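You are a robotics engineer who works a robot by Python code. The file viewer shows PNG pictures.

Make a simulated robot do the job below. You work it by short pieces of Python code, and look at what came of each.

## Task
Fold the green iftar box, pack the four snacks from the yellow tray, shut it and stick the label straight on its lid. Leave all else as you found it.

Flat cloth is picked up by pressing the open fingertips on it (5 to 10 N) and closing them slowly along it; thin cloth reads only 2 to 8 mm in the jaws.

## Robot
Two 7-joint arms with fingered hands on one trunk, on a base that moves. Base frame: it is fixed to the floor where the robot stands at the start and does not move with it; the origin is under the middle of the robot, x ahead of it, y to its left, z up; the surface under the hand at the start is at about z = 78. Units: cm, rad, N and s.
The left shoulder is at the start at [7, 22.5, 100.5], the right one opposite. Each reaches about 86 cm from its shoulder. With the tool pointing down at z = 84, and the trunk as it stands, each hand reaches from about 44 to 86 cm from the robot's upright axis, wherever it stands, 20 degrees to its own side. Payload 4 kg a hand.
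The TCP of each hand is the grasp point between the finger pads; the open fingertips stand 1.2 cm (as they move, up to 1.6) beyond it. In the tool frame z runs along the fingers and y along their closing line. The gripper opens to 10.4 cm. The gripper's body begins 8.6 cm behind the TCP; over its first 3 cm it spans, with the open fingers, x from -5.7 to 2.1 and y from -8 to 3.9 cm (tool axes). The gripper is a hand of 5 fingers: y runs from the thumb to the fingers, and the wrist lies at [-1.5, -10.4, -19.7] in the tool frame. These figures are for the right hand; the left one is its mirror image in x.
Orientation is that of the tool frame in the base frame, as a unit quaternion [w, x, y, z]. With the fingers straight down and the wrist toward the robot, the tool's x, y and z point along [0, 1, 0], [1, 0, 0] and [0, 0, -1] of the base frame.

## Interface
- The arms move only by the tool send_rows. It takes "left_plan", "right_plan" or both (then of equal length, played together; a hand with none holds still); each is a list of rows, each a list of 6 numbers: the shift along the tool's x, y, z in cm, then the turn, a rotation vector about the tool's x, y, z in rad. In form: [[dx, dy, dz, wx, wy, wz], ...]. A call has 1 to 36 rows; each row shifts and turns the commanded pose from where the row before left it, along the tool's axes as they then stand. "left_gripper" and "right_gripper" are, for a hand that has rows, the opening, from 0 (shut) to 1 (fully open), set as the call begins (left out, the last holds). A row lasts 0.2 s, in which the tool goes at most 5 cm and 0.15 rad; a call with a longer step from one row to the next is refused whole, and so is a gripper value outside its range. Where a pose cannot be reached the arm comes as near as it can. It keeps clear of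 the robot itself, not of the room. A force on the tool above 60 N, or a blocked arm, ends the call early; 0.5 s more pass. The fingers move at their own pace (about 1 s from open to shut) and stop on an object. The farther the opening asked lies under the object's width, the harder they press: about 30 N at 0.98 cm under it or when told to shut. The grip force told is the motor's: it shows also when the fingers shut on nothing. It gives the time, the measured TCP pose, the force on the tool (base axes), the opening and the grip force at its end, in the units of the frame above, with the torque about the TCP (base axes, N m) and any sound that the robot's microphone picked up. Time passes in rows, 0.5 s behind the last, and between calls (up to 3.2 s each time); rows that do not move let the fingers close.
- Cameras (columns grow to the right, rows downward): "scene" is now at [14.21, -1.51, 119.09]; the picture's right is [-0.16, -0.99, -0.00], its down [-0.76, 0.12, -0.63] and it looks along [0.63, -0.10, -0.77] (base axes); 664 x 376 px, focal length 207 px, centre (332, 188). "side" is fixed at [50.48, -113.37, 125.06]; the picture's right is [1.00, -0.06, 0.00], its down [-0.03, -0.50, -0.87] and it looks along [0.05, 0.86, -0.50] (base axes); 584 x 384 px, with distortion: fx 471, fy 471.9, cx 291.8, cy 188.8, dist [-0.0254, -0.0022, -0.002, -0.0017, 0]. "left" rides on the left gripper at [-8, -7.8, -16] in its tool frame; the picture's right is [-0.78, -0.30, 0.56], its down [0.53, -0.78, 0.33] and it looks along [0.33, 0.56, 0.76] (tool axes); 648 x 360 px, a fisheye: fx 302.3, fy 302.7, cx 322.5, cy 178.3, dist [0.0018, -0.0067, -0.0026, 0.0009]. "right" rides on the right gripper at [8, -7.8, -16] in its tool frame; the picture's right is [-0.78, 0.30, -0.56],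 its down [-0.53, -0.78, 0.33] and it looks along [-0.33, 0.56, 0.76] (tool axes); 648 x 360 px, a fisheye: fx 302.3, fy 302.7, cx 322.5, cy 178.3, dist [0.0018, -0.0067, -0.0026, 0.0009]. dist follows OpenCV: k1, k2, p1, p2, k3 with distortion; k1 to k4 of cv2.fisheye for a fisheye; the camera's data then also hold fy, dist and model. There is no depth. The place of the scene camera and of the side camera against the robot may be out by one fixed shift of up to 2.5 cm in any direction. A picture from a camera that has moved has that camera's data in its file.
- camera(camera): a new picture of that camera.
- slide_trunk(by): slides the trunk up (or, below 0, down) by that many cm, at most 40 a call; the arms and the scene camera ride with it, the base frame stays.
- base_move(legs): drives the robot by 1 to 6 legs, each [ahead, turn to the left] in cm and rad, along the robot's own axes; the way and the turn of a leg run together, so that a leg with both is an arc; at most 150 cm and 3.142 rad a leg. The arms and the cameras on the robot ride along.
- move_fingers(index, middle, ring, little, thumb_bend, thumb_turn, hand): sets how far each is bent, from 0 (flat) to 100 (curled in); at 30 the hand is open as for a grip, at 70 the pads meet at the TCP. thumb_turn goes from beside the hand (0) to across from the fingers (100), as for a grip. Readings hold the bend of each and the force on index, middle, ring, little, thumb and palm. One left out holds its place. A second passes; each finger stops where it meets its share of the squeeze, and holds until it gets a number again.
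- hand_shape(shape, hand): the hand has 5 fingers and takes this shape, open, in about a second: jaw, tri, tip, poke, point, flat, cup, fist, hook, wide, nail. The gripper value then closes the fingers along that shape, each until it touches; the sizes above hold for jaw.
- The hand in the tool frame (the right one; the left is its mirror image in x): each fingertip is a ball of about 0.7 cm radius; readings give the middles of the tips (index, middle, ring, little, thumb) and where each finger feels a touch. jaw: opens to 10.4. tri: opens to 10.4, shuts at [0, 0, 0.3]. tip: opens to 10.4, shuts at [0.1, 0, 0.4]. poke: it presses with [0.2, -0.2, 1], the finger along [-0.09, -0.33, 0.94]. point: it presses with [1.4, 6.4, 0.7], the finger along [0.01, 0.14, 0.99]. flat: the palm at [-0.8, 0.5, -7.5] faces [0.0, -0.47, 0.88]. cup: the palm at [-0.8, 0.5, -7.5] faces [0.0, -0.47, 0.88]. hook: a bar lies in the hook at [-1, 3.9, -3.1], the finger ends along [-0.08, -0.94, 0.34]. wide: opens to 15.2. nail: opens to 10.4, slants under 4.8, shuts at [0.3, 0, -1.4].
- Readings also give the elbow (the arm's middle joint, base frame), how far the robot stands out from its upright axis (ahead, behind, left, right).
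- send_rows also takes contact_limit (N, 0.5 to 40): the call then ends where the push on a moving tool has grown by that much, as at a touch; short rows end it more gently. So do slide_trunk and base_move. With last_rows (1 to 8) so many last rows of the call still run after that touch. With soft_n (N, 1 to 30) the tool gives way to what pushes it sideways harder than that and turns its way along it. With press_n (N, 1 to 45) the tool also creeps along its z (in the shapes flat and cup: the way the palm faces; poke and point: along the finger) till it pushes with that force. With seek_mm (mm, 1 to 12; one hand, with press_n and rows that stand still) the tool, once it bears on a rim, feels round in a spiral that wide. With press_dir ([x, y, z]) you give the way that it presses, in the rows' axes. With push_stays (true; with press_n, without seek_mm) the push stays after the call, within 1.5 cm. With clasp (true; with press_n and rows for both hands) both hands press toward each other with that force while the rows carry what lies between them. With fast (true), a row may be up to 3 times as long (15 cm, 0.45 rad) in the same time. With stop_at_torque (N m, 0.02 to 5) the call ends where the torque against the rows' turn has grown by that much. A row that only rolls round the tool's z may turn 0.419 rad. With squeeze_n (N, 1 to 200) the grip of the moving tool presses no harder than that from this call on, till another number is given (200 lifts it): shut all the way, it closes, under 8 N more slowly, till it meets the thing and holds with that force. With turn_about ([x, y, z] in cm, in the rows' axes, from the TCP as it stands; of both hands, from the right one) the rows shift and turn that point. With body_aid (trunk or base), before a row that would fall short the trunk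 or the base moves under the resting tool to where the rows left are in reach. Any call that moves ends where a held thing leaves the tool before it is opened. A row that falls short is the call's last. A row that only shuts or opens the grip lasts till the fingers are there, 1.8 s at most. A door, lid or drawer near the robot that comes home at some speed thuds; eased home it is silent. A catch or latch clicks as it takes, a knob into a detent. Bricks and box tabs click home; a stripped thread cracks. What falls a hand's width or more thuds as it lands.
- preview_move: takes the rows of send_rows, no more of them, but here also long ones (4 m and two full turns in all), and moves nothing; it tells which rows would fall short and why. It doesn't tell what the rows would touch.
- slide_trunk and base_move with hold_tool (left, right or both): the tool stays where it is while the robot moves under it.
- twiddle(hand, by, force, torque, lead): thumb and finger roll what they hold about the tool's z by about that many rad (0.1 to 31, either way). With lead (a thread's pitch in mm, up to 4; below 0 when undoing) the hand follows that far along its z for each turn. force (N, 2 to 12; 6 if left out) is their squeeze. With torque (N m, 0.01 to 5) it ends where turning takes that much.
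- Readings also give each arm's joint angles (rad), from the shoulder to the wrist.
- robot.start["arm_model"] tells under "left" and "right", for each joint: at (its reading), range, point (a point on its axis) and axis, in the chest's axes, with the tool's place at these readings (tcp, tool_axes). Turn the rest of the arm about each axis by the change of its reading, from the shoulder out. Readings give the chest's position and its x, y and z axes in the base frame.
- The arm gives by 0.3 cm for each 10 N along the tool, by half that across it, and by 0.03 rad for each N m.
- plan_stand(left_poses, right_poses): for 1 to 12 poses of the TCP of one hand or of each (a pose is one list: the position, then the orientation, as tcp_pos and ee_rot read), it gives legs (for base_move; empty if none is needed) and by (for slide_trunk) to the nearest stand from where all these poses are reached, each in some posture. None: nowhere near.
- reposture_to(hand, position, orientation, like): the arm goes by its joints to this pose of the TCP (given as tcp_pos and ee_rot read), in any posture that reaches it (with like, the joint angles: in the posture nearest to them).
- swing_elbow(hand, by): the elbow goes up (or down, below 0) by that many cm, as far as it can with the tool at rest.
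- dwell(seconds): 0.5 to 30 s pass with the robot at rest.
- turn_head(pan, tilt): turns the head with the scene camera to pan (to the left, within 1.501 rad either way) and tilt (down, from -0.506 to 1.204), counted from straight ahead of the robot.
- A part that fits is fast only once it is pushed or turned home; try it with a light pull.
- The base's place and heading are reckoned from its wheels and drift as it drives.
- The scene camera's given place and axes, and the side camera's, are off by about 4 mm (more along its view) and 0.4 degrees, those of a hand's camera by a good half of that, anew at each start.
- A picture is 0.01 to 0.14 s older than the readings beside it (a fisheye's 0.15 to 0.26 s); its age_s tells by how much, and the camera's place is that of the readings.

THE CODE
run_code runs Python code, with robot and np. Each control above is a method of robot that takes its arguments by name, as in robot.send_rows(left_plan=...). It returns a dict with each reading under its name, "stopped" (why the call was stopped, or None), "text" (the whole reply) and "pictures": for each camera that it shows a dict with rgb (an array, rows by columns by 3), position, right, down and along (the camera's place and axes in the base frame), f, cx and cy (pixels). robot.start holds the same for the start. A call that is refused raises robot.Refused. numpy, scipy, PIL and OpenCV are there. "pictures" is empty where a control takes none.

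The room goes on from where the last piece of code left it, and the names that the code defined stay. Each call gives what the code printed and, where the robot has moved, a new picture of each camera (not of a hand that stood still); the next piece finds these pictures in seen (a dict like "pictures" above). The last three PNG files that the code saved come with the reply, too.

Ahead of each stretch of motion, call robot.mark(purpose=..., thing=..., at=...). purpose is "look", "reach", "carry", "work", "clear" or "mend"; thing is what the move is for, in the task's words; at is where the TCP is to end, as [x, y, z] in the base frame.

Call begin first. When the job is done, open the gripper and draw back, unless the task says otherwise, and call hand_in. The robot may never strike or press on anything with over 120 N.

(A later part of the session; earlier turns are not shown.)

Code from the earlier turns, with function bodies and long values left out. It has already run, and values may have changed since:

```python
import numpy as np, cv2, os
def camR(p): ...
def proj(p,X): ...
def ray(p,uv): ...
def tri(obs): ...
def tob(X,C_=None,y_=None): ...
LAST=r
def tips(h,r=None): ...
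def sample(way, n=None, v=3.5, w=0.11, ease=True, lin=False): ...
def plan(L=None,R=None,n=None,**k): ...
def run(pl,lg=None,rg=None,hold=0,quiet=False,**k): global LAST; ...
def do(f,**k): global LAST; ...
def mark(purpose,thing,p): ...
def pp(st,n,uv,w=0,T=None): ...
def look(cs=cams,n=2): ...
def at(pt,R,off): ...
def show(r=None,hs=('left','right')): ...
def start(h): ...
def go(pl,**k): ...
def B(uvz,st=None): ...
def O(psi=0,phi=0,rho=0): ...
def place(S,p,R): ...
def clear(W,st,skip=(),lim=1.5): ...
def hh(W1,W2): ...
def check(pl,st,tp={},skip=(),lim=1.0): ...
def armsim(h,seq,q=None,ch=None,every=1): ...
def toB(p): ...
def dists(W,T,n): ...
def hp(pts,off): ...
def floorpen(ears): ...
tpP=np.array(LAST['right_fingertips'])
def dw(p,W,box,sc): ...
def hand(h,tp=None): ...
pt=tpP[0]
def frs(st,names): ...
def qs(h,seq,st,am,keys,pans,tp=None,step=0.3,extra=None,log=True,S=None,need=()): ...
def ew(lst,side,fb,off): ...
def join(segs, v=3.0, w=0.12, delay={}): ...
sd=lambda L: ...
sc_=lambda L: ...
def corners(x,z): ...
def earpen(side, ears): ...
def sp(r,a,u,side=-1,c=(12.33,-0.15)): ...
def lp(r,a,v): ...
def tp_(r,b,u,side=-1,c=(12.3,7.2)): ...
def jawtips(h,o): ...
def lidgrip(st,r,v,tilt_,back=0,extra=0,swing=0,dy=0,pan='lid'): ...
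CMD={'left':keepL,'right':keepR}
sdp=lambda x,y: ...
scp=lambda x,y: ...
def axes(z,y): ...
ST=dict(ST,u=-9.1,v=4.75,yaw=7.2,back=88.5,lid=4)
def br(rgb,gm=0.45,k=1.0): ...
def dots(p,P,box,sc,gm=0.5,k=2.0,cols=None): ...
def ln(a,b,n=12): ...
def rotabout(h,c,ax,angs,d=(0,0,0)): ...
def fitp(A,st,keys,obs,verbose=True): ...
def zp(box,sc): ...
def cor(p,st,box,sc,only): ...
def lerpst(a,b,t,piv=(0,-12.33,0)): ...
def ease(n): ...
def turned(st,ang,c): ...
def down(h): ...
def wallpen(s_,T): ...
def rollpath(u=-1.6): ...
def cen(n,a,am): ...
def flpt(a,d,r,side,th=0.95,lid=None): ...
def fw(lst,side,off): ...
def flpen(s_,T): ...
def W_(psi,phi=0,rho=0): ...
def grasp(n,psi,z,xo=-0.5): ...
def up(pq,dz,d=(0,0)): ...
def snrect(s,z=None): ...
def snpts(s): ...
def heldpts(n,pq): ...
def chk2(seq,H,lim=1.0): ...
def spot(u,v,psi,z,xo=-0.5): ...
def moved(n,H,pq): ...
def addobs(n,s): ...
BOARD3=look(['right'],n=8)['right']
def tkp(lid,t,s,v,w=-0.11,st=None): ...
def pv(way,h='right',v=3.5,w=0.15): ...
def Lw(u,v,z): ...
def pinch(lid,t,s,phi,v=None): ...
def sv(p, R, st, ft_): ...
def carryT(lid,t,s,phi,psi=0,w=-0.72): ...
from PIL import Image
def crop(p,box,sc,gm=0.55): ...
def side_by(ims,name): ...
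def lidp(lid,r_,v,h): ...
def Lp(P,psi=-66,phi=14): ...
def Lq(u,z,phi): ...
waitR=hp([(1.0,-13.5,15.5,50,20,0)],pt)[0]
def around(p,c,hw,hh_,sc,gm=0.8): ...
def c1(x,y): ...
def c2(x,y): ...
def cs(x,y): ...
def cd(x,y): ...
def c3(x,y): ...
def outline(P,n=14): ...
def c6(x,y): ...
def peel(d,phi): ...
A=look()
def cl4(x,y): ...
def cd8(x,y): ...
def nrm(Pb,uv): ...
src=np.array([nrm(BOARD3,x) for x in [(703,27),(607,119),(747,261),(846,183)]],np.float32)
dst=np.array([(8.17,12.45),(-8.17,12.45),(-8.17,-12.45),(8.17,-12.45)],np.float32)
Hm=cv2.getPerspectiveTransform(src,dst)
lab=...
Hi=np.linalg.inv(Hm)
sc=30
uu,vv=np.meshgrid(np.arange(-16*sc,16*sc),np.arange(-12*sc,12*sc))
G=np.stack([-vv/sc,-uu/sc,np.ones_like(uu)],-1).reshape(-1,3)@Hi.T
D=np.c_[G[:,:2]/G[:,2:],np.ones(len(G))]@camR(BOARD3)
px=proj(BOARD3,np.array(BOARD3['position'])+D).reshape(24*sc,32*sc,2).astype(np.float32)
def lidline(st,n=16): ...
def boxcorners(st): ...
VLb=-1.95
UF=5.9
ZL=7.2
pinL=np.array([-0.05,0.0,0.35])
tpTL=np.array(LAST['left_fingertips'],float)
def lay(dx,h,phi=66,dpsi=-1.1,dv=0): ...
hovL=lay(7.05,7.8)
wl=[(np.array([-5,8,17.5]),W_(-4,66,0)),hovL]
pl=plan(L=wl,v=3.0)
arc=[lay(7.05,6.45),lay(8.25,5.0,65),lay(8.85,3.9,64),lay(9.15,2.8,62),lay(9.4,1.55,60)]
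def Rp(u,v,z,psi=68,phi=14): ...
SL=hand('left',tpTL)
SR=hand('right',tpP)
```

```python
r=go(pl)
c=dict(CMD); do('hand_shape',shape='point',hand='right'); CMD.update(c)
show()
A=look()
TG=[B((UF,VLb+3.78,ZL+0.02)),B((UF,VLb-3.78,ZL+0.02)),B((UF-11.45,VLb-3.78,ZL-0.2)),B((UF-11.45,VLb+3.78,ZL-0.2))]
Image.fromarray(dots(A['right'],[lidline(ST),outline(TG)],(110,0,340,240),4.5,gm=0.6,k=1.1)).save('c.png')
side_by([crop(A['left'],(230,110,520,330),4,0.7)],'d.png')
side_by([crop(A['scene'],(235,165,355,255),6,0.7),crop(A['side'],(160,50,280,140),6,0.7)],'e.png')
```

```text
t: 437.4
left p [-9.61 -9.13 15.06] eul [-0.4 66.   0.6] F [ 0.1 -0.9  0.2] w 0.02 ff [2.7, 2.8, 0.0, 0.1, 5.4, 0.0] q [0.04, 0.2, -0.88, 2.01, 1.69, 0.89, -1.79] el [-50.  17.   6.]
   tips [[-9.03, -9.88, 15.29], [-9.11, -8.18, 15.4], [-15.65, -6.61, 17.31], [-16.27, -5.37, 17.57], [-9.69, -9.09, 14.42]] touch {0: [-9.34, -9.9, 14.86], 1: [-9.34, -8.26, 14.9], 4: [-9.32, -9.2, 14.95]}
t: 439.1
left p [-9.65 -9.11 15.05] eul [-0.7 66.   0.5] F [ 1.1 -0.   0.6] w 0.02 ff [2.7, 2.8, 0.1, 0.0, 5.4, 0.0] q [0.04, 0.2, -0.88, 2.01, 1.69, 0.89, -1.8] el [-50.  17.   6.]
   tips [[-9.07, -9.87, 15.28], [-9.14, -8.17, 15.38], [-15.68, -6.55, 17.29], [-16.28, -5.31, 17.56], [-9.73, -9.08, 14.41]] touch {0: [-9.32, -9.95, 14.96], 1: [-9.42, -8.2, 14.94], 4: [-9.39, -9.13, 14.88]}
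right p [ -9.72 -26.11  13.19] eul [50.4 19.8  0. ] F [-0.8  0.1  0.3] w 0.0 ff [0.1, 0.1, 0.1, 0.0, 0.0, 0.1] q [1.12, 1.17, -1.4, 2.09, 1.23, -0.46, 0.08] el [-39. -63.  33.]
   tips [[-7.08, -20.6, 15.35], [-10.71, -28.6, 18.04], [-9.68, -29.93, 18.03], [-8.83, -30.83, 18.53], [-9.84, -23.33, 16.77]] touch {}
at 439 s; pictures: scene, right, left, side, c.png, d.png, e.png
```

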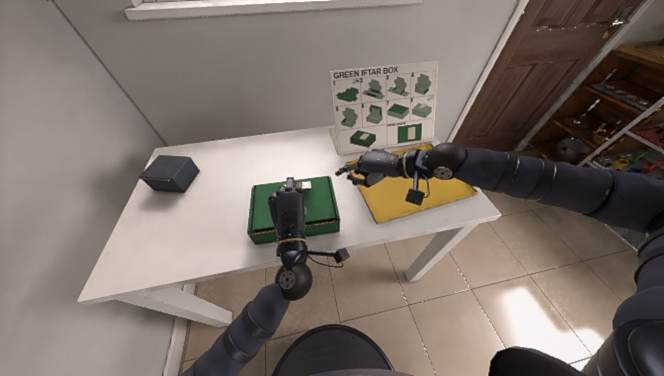

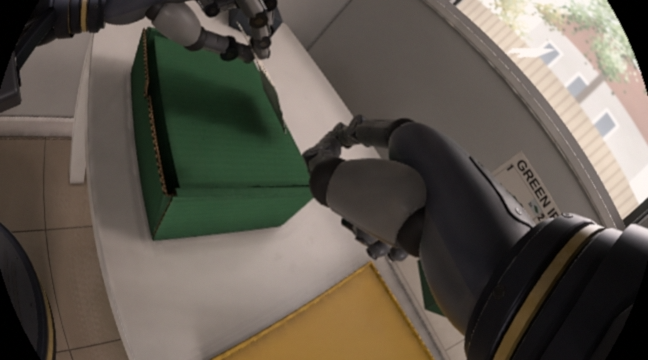

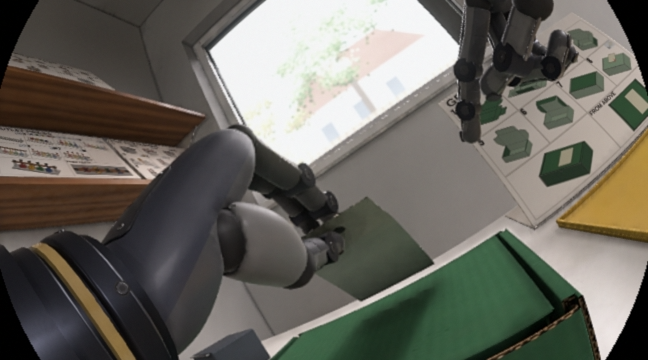

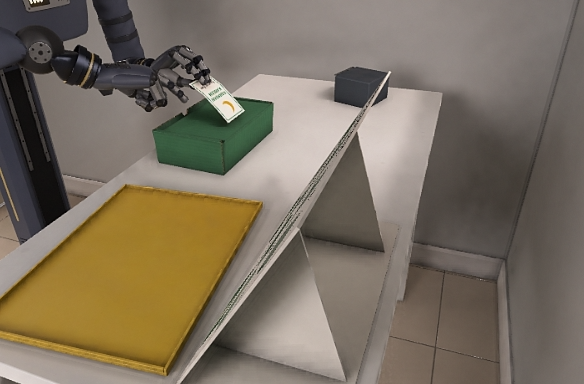

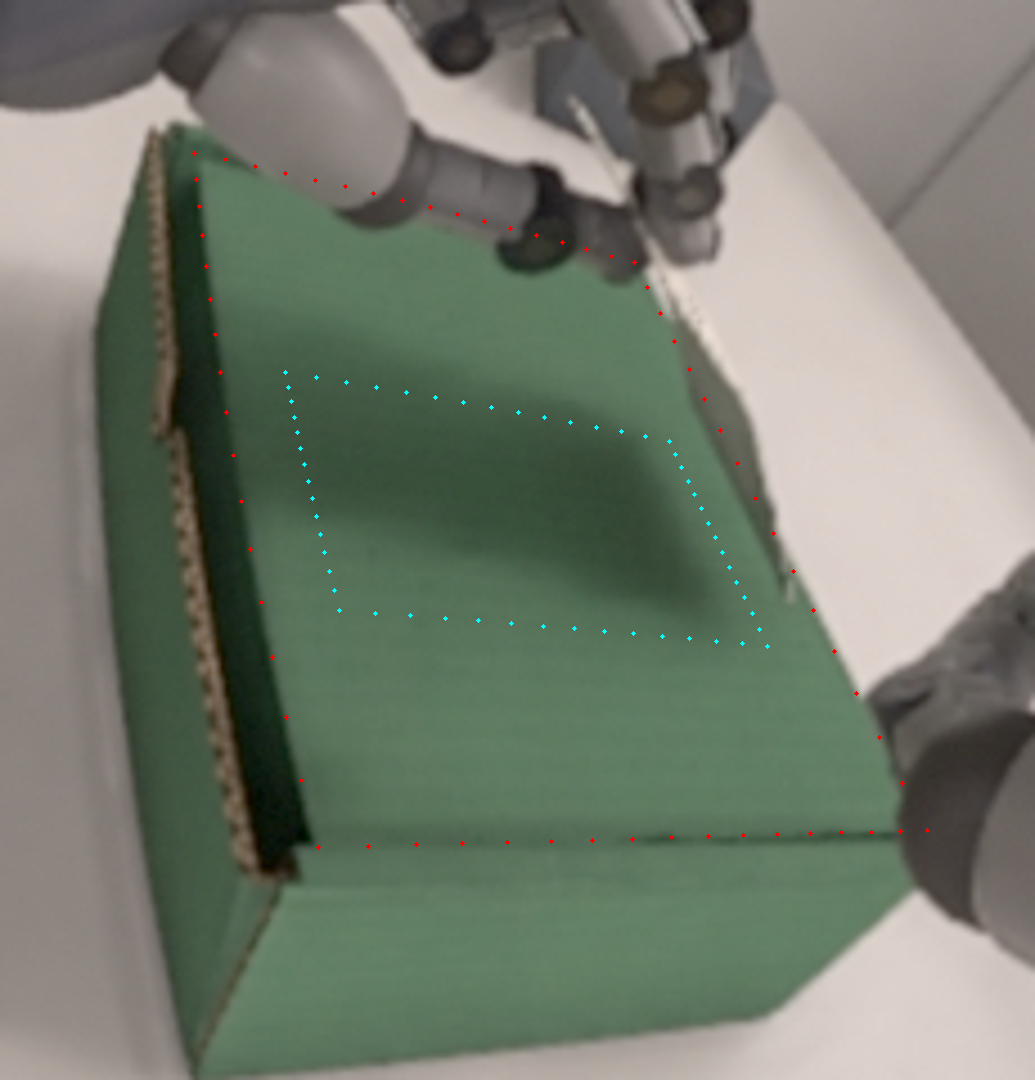

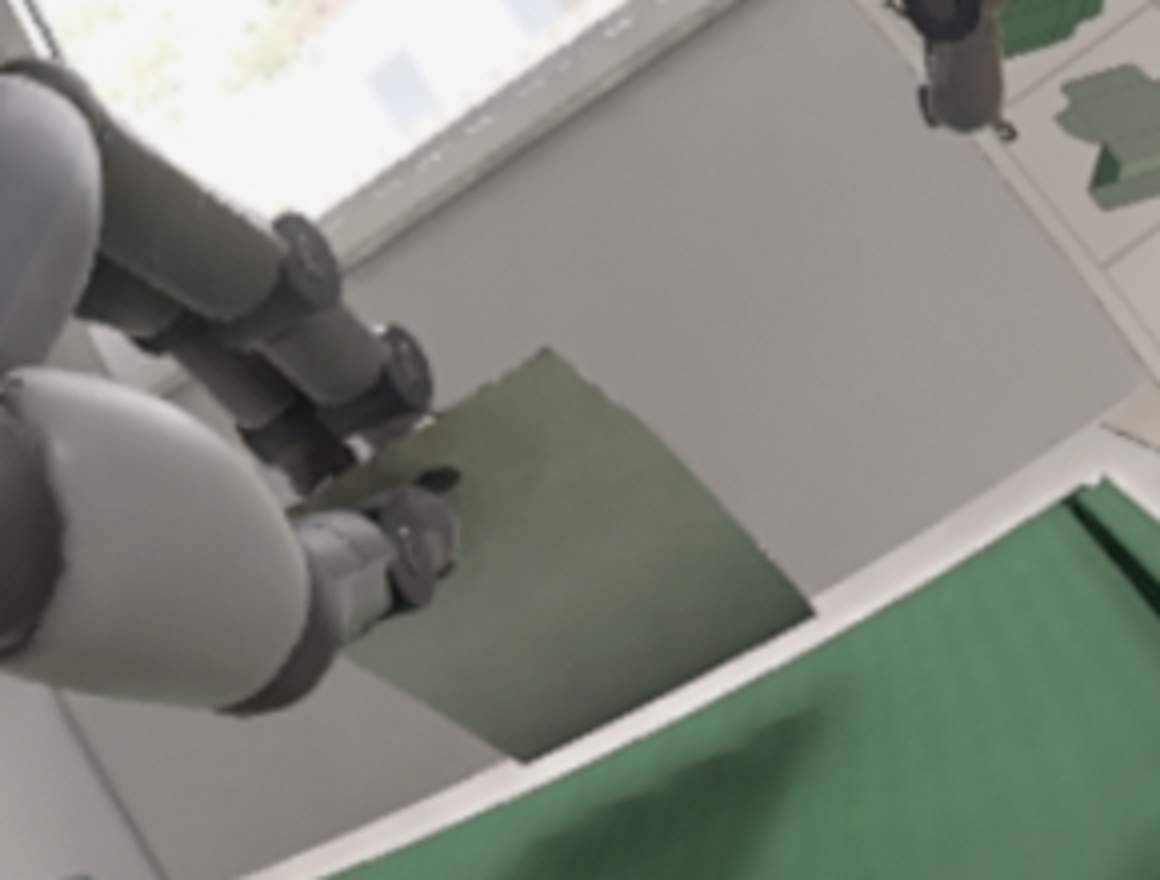

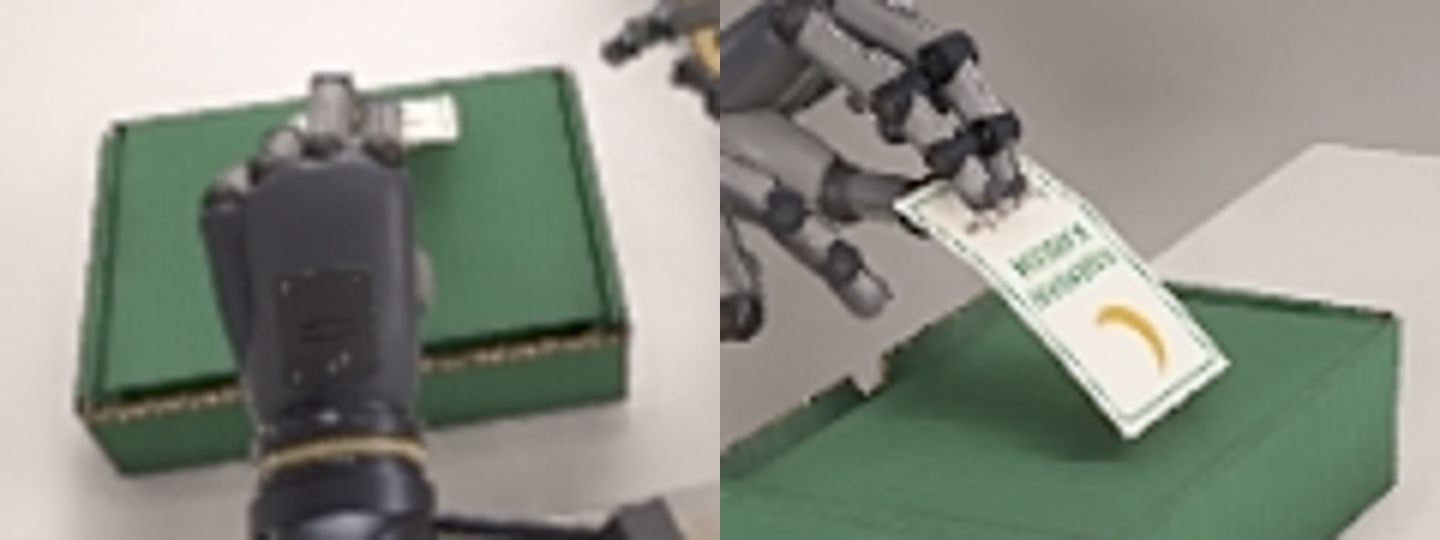

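```python
def cr(x,y): return (A['right'],(110+x/4.5-0.5,0+y/4.5-0.5))
def csd(x,y): return (A['side'],(160+(x-720)/6-0.5,50+y/6-0.5))
def csc(x,y): return (A['scene'],(235+x/6-0.5,165+y/6-0.5))
H={}
for k,o in {'NR':[cl4(548,346),csd(893,203),csc(461,137),cr(672,318)],'FR':[cl4(817,614),csd(1128,441),cr(792,603)],'FL':[cl4(525,764),csd(1232,363),cr(692,405)],'NL':[cr(570,95),csd(1020,155)],
   'lidBL':[csd(1393,317),cr(637,262),csc(122,126)],'lidBR':[cl4(1072,494),csc(562,68)]}.items():
    X,e=tri(o); H[k]=toB(tob(X)); print(k,H[k].round(2),e)
for a,b in (('FL','FR'),('NL','NR')):
    d=H[a]-H[b]; print(a,b,np.linalg.norm(d).round(2),np.degrees(np.arctan2(-d[0],d[1])).round(1),np.degrees(np.arcsin(d[2]/np.linalg.norm(d))).round(1))
d=H['FR']-H['NR']; print(np.linalg.norm(d),np.degrees(np.arctan2(d[1],d[0])))
```

```text
NR [-2.67 -5.84 15.69] [0.04, 0.25, 0.05, 0.22]
FR [ 5.76 -5.72  8.52] [0.11, 0.13, 0.2]
FL [5.98 1.79 8.56] [0.16, 0.08, 0.16]
NL [-2.35  2.24 15.5 ] [0.12, 0.12]
lidBL [ 8.3  11.31  7.39] [0.07, 0.09, 0.07]
lidBR [  8.36 -11.86   7.16] [0.01, 0.01]
FL FR 7.52 -1.7 0.3
NL NR 8.09 -2.3 -1.4
11.06970243755049 0.8292065425492763
at 439 s; pictures: none, as the robot has not moved
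```

```python
ZL=7.25
arc=[lay(7.05,6.5),lay(8.2,5.0,65),lay(8.85,3.8,64),lay(9.15,2.7,62),lay(9.4,1.45,60)]
r=go(plan(L=arc[:3],v=1.1))
def pics():
    global A
    A=look()
    Image.fromarray(dots(A['right'],[lidline(ST),outline(TG)],(110,0,340,240),4.5,gm=0.6,k=1.1)).save('c.png')
    side_by([crop(A['left'],(230,110,520,330),4,0.7)],'d.png')
    side_by([Image.fromarray(dots(A['scene'],[outline(TG,8)],(235,165,355,255),6,gm=0.7,k=1.0)),Image.fromarray(dots(A['side'],[outline(TG,8)],(160,60,280,150),6,gm=0.7,k=1.0))],'e.png')
pics()
```

```text
t: 440.4
left p [-11.36  -9.1   11.18] eul [-0.3 63.9  0.5] F [ 0.7  0.1 -0.4] w 0.02 ff [2.8, 2.7, 0.0, 0.1, 5.2, 0.1] q [-0.02, 0.22, -0.9, 1.97, 1.61, 0.92, -1.7] el [-52.  18.   6.]
   tips [[-10.77, -9.85, 11.39], [-10.85, -8.15, 11.5], [-17.33, -6.59, 13.64], [-17.94, -5.35, 13.92], [-11.47, -9.06, 10.54]] touch {0: [-11.14, -9.88, 11.06], 1: [-11.13, -8.18, 11.11], 4: [-11.1, -9.1, 11.01]}
at 440 s; pictures: scene, left, side, c.png, d.png, e.png
```

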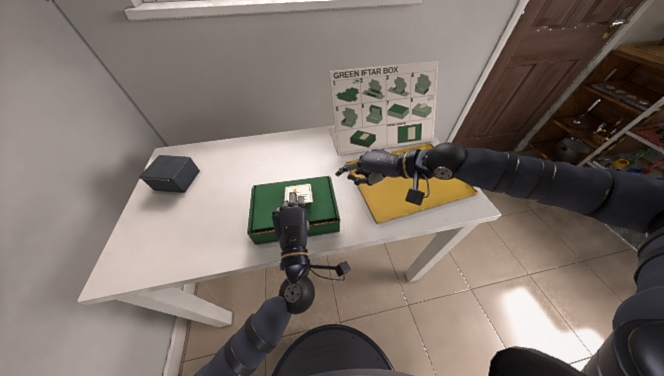

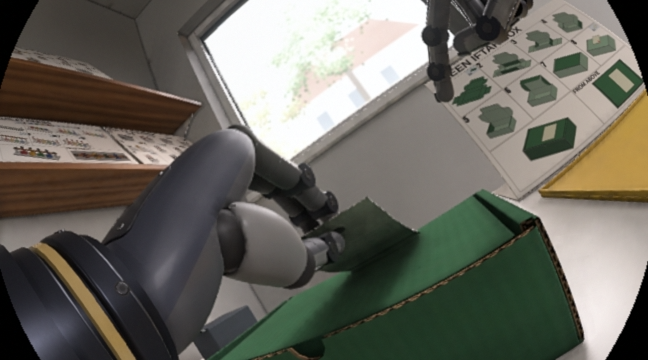

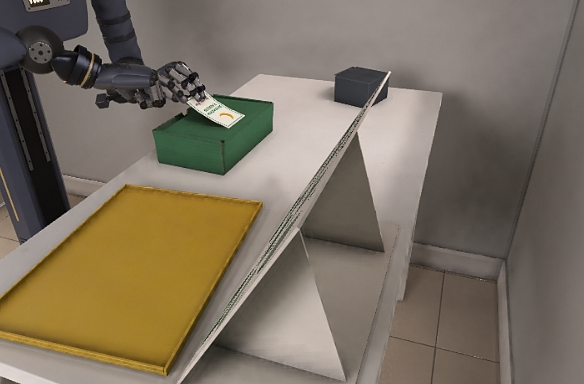

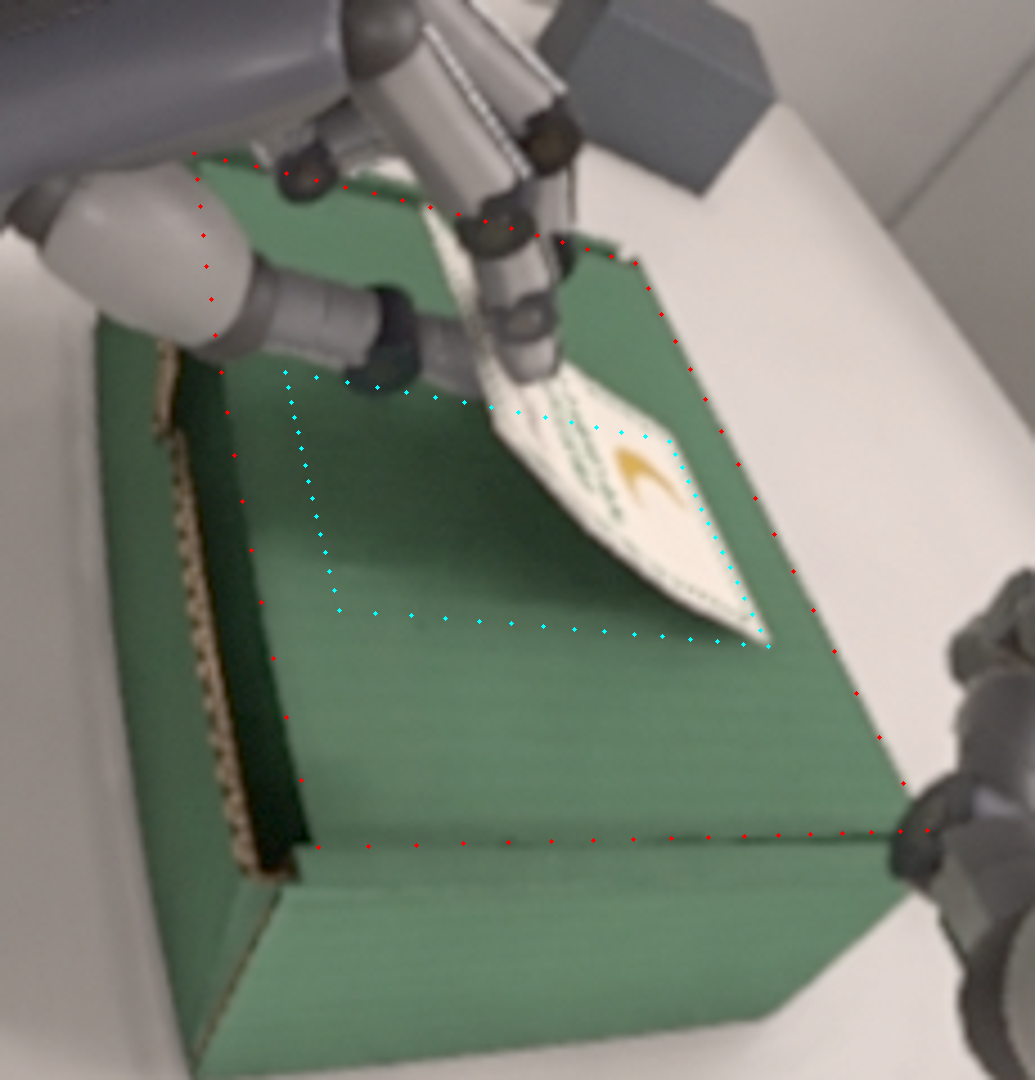

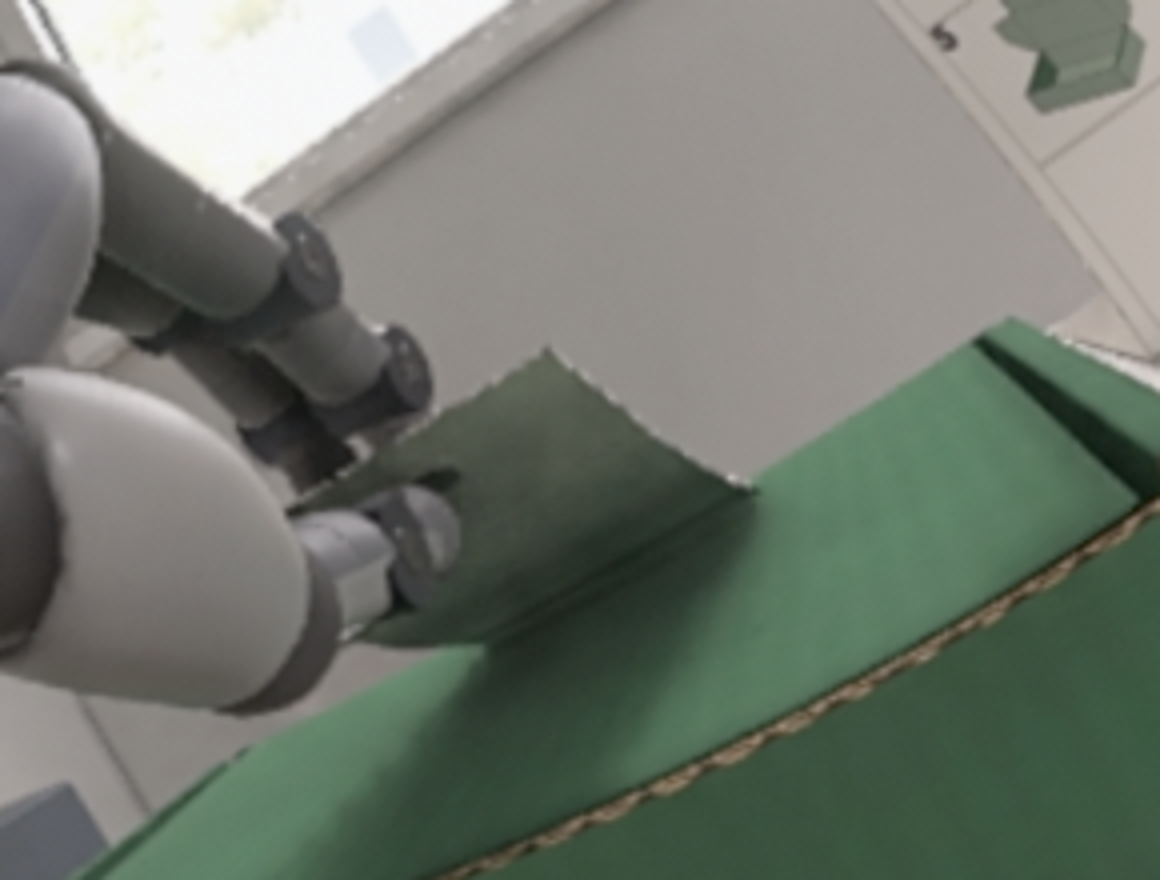

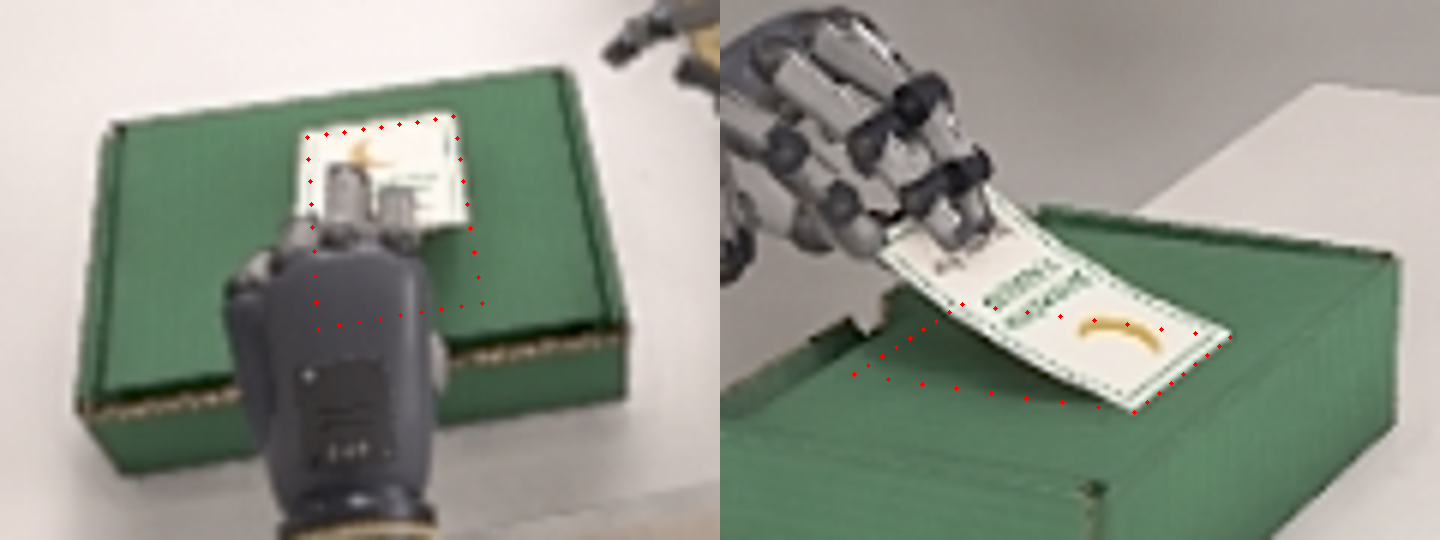

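```python
wr=[Rp(3.8,-7.5,12.6,60,14),Rp(4.45,VLb-0.3,9.6,68,9),Rp(4.45,VLb,8.3,68,9)]
pl=join({'left':arc[3:],'right':wr},v={'left':0.6,'right':2.2})
check(pl,ST,tp={'left':tpTL},lim=0.5)
mark('work','label',wr[-1][0]-np.array([0,0,0.5]))
r=go(pl)
pics()
```

```text
5 {'l': {'lid': (0.3, 'thumb')}} 
6 {'l': {'lid': (0.3, 'thumb')}} 
7 {'l': {'lid': (0.3, 'thumb')}} 
8 {'l': {'lid': (0.3, 'thumb')}, 'r': {'lid': (0.3, 'index')}} 
t: 442.5
left p [-11.91  -9.07   8.77] eul [-0.4 59.7  0.3] F [ 1.  -0.3  0.6] w 0.02 ff [2.8, 2.7, 0.0, 0.1, 5.5, 0.1] q [-0.04, 0.22, -0.91, 1.96, 1.67, 0.93, -1.72] el [-53.  17.   6.]
   tips [[-11.3, -9.82, 8.94], [-11.37, -8.12, 9.05], [-17.68, -6.55, 11.65], [-18.26, -5.31, 11.98], [-12.06, -9.03, 8.14]] touch {0: [-11.61, -9.84, 8.53], 1: [-11.68, -8.16, 8.59], 4: [-11.63, -9.03, 8.53]}
right p [ -4.58 -15.07   7.09] eul [68.7  8.6  0.1] F [-0.3  0.1  0.9] w 0.0 ff [0.1, 0.1, 0.0, 0.0, 0.1, 0.1] q [1.21, 0.67, -1.48, 1.62, 1.56, -0.69, -0.38] el [-27. -52.  29.]
   tips [[-3.69, -8.73, 8.06], [-4.16, -16.91, 12.62], [-2.95, -17.84, 13.15], [-1.85, -18.32, 13.65], [-5.25, -11.92, 10.25]] touch {}
at 442 s; pictures: scene, right, left, side, c.png, d.png, e.png
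```

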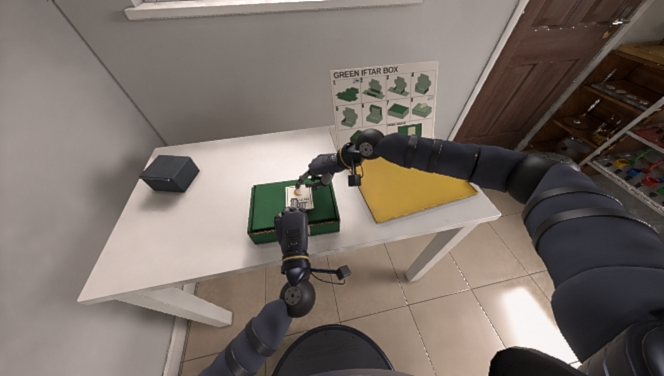

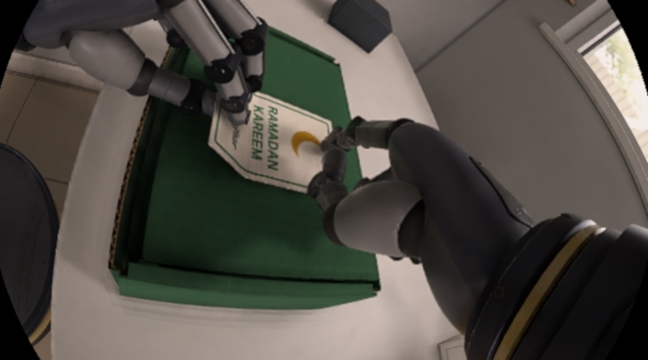

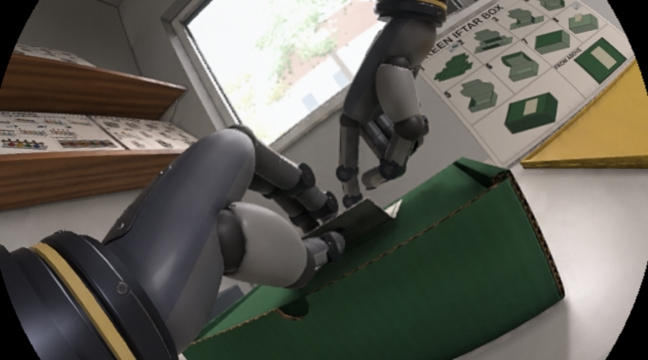

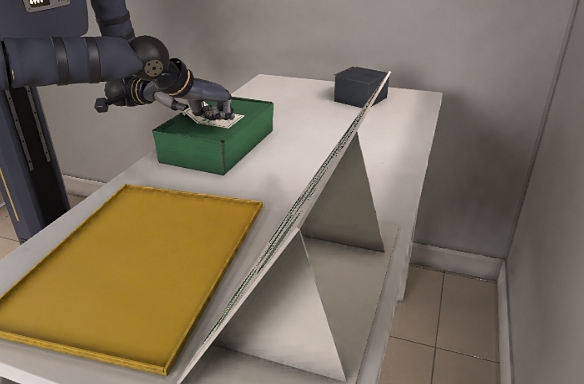

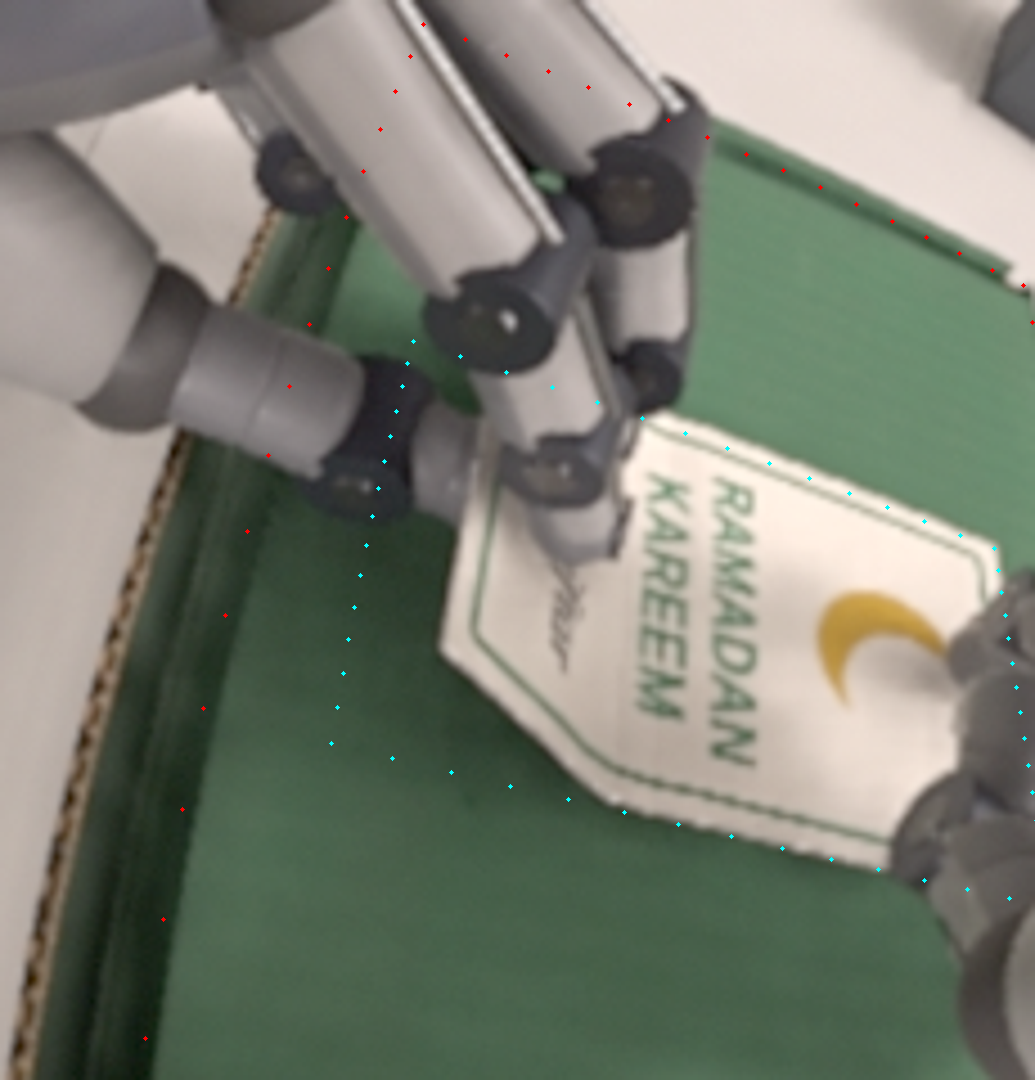

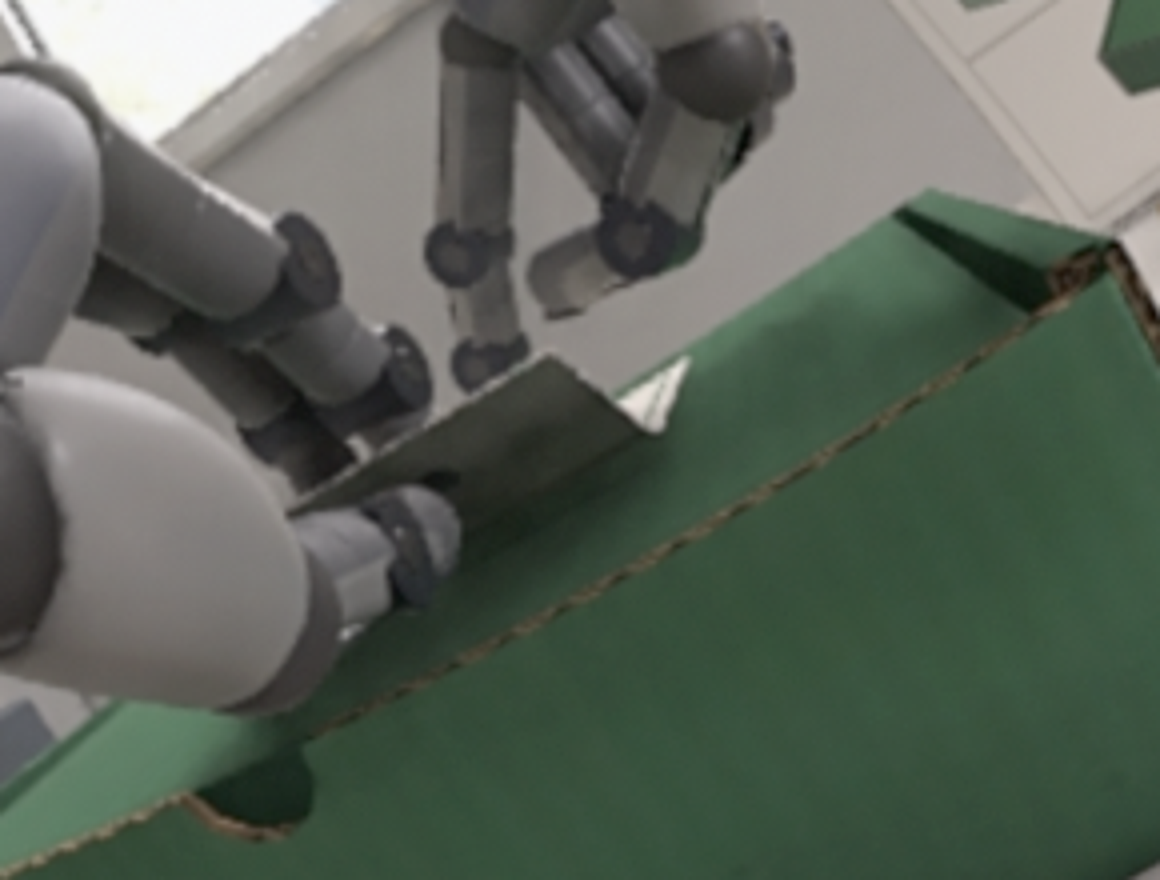

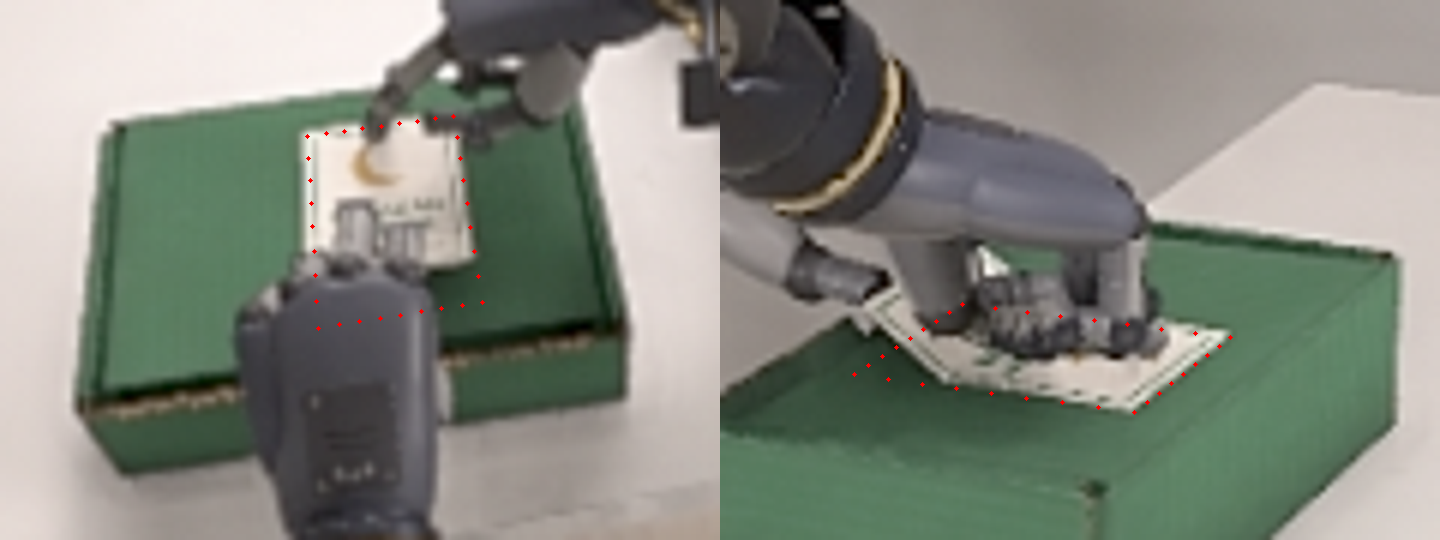

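```python
w1=Rp(5.1,VLb-0.2,8.05,68,9)
pl=plan(R=[w1],n=2)
r=run(pl,hold=4,press_n=6,press_dir=down('right'),push_stays=True)
print(toB(tips('right')[0]))
c=dict(CMD); do('move_fingers',hand='left',index=54,middle=54); CMD.update(c)
show(); print(LAST['left_fingertips'])
def pics():
    global A
    A=look()
    Image.fromarray(dots(A['right'],[outline(TG)],(100,20,400,260),4.5,gm=0.6,k=1.0)).save('c.png')
    side_by([crop(A['left'],(230,110,520,330),4,0.7)],'d.png')
    side_by([Image.fromarray(dots(A['scene'],[outline(TG,8)],(235,165,355,255),6,gm=0.7,k=1.0)),Image.fromarray(dots(A['side'],[outline(TG,8)],(160,60,280,150),6,gm=0.7,k=1.0))],'e.png')
pics()
```

```text
t: 444.2
right p [ -3.92 -15.22   6.41] eul [69.   9.5  0.2] F [-2.2 -0.3  5.1] w 0.0 ff [5.9, 0.0, 0.0, 0.0, 0.0, 0.0] q [1.19, 0.66, -1.47, 1.59, 1.59, -0.68, -0.44] el [-27. -52.  29.]
   tips [[-3.08, -8.88, 7.49], [-3.51, -17.14, 11.91], [-2.31, -18.07, 12.43], [-1.2, -18.55, 12.92], [-4.63, -12.11, 9.62]] touch {0: [-3.02, -8.91, 7.1]}
[ 5.00176634 -1.82042219  7.48876018]
t: 445.5
left p [-11.89  -9.08   8.73] eul [-0.4 59.7  0.3] F [0.2 0.2 0.2] w 0.52 ff [0.0, 0.0, 0.0, 0.0, 1.0, 0.0] q [-0.04, 0.22, -0.91, 1.96, 1.67, 0.93, -1.72] el [-53.  17.   6.]
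   tips [[-10.99, -9.92, 9.68], [-10.89, -8.25, 9.91], [-17.66, -6.56, 11.61], [-18.2, -5.43, 11.92], [-12.04, -9.04, 8.1]] touch {4: [-11.62, -9.06, 8.66]}
right p [ -3.94 -15.17   6.42] eul [69.   9.5  0.2] F [-2.5  0.8  5.3] w 0.0 ff [5.8, 0.1, 0.0, 0.1, 0.0, 0.0] q [1.19, 0.66, -1.47, 1.59, 1.59, -0.68, -0.44] el [-27. -52.  29.]
   tips [[-3.1, -8.84, 7.5], [-3.53, -17.09, 11.92], [-2.33, -18.03, 12.44], [-1.22, -18.51, 12.93], [-4.65, -12.07, 9.63]] touch {0: [-3.05, -8.82, 7.07]}
[[-0.83, 1.28, 0.3], [0.84, 1.52, 0.27], [2.5, -0.44, -6.44], [3.63, -0.46, -7.06], [0.03, -0.62, 0.19]]
at 445 s; pictures: scene, right, left, side, c.png, d.png, e.png
```

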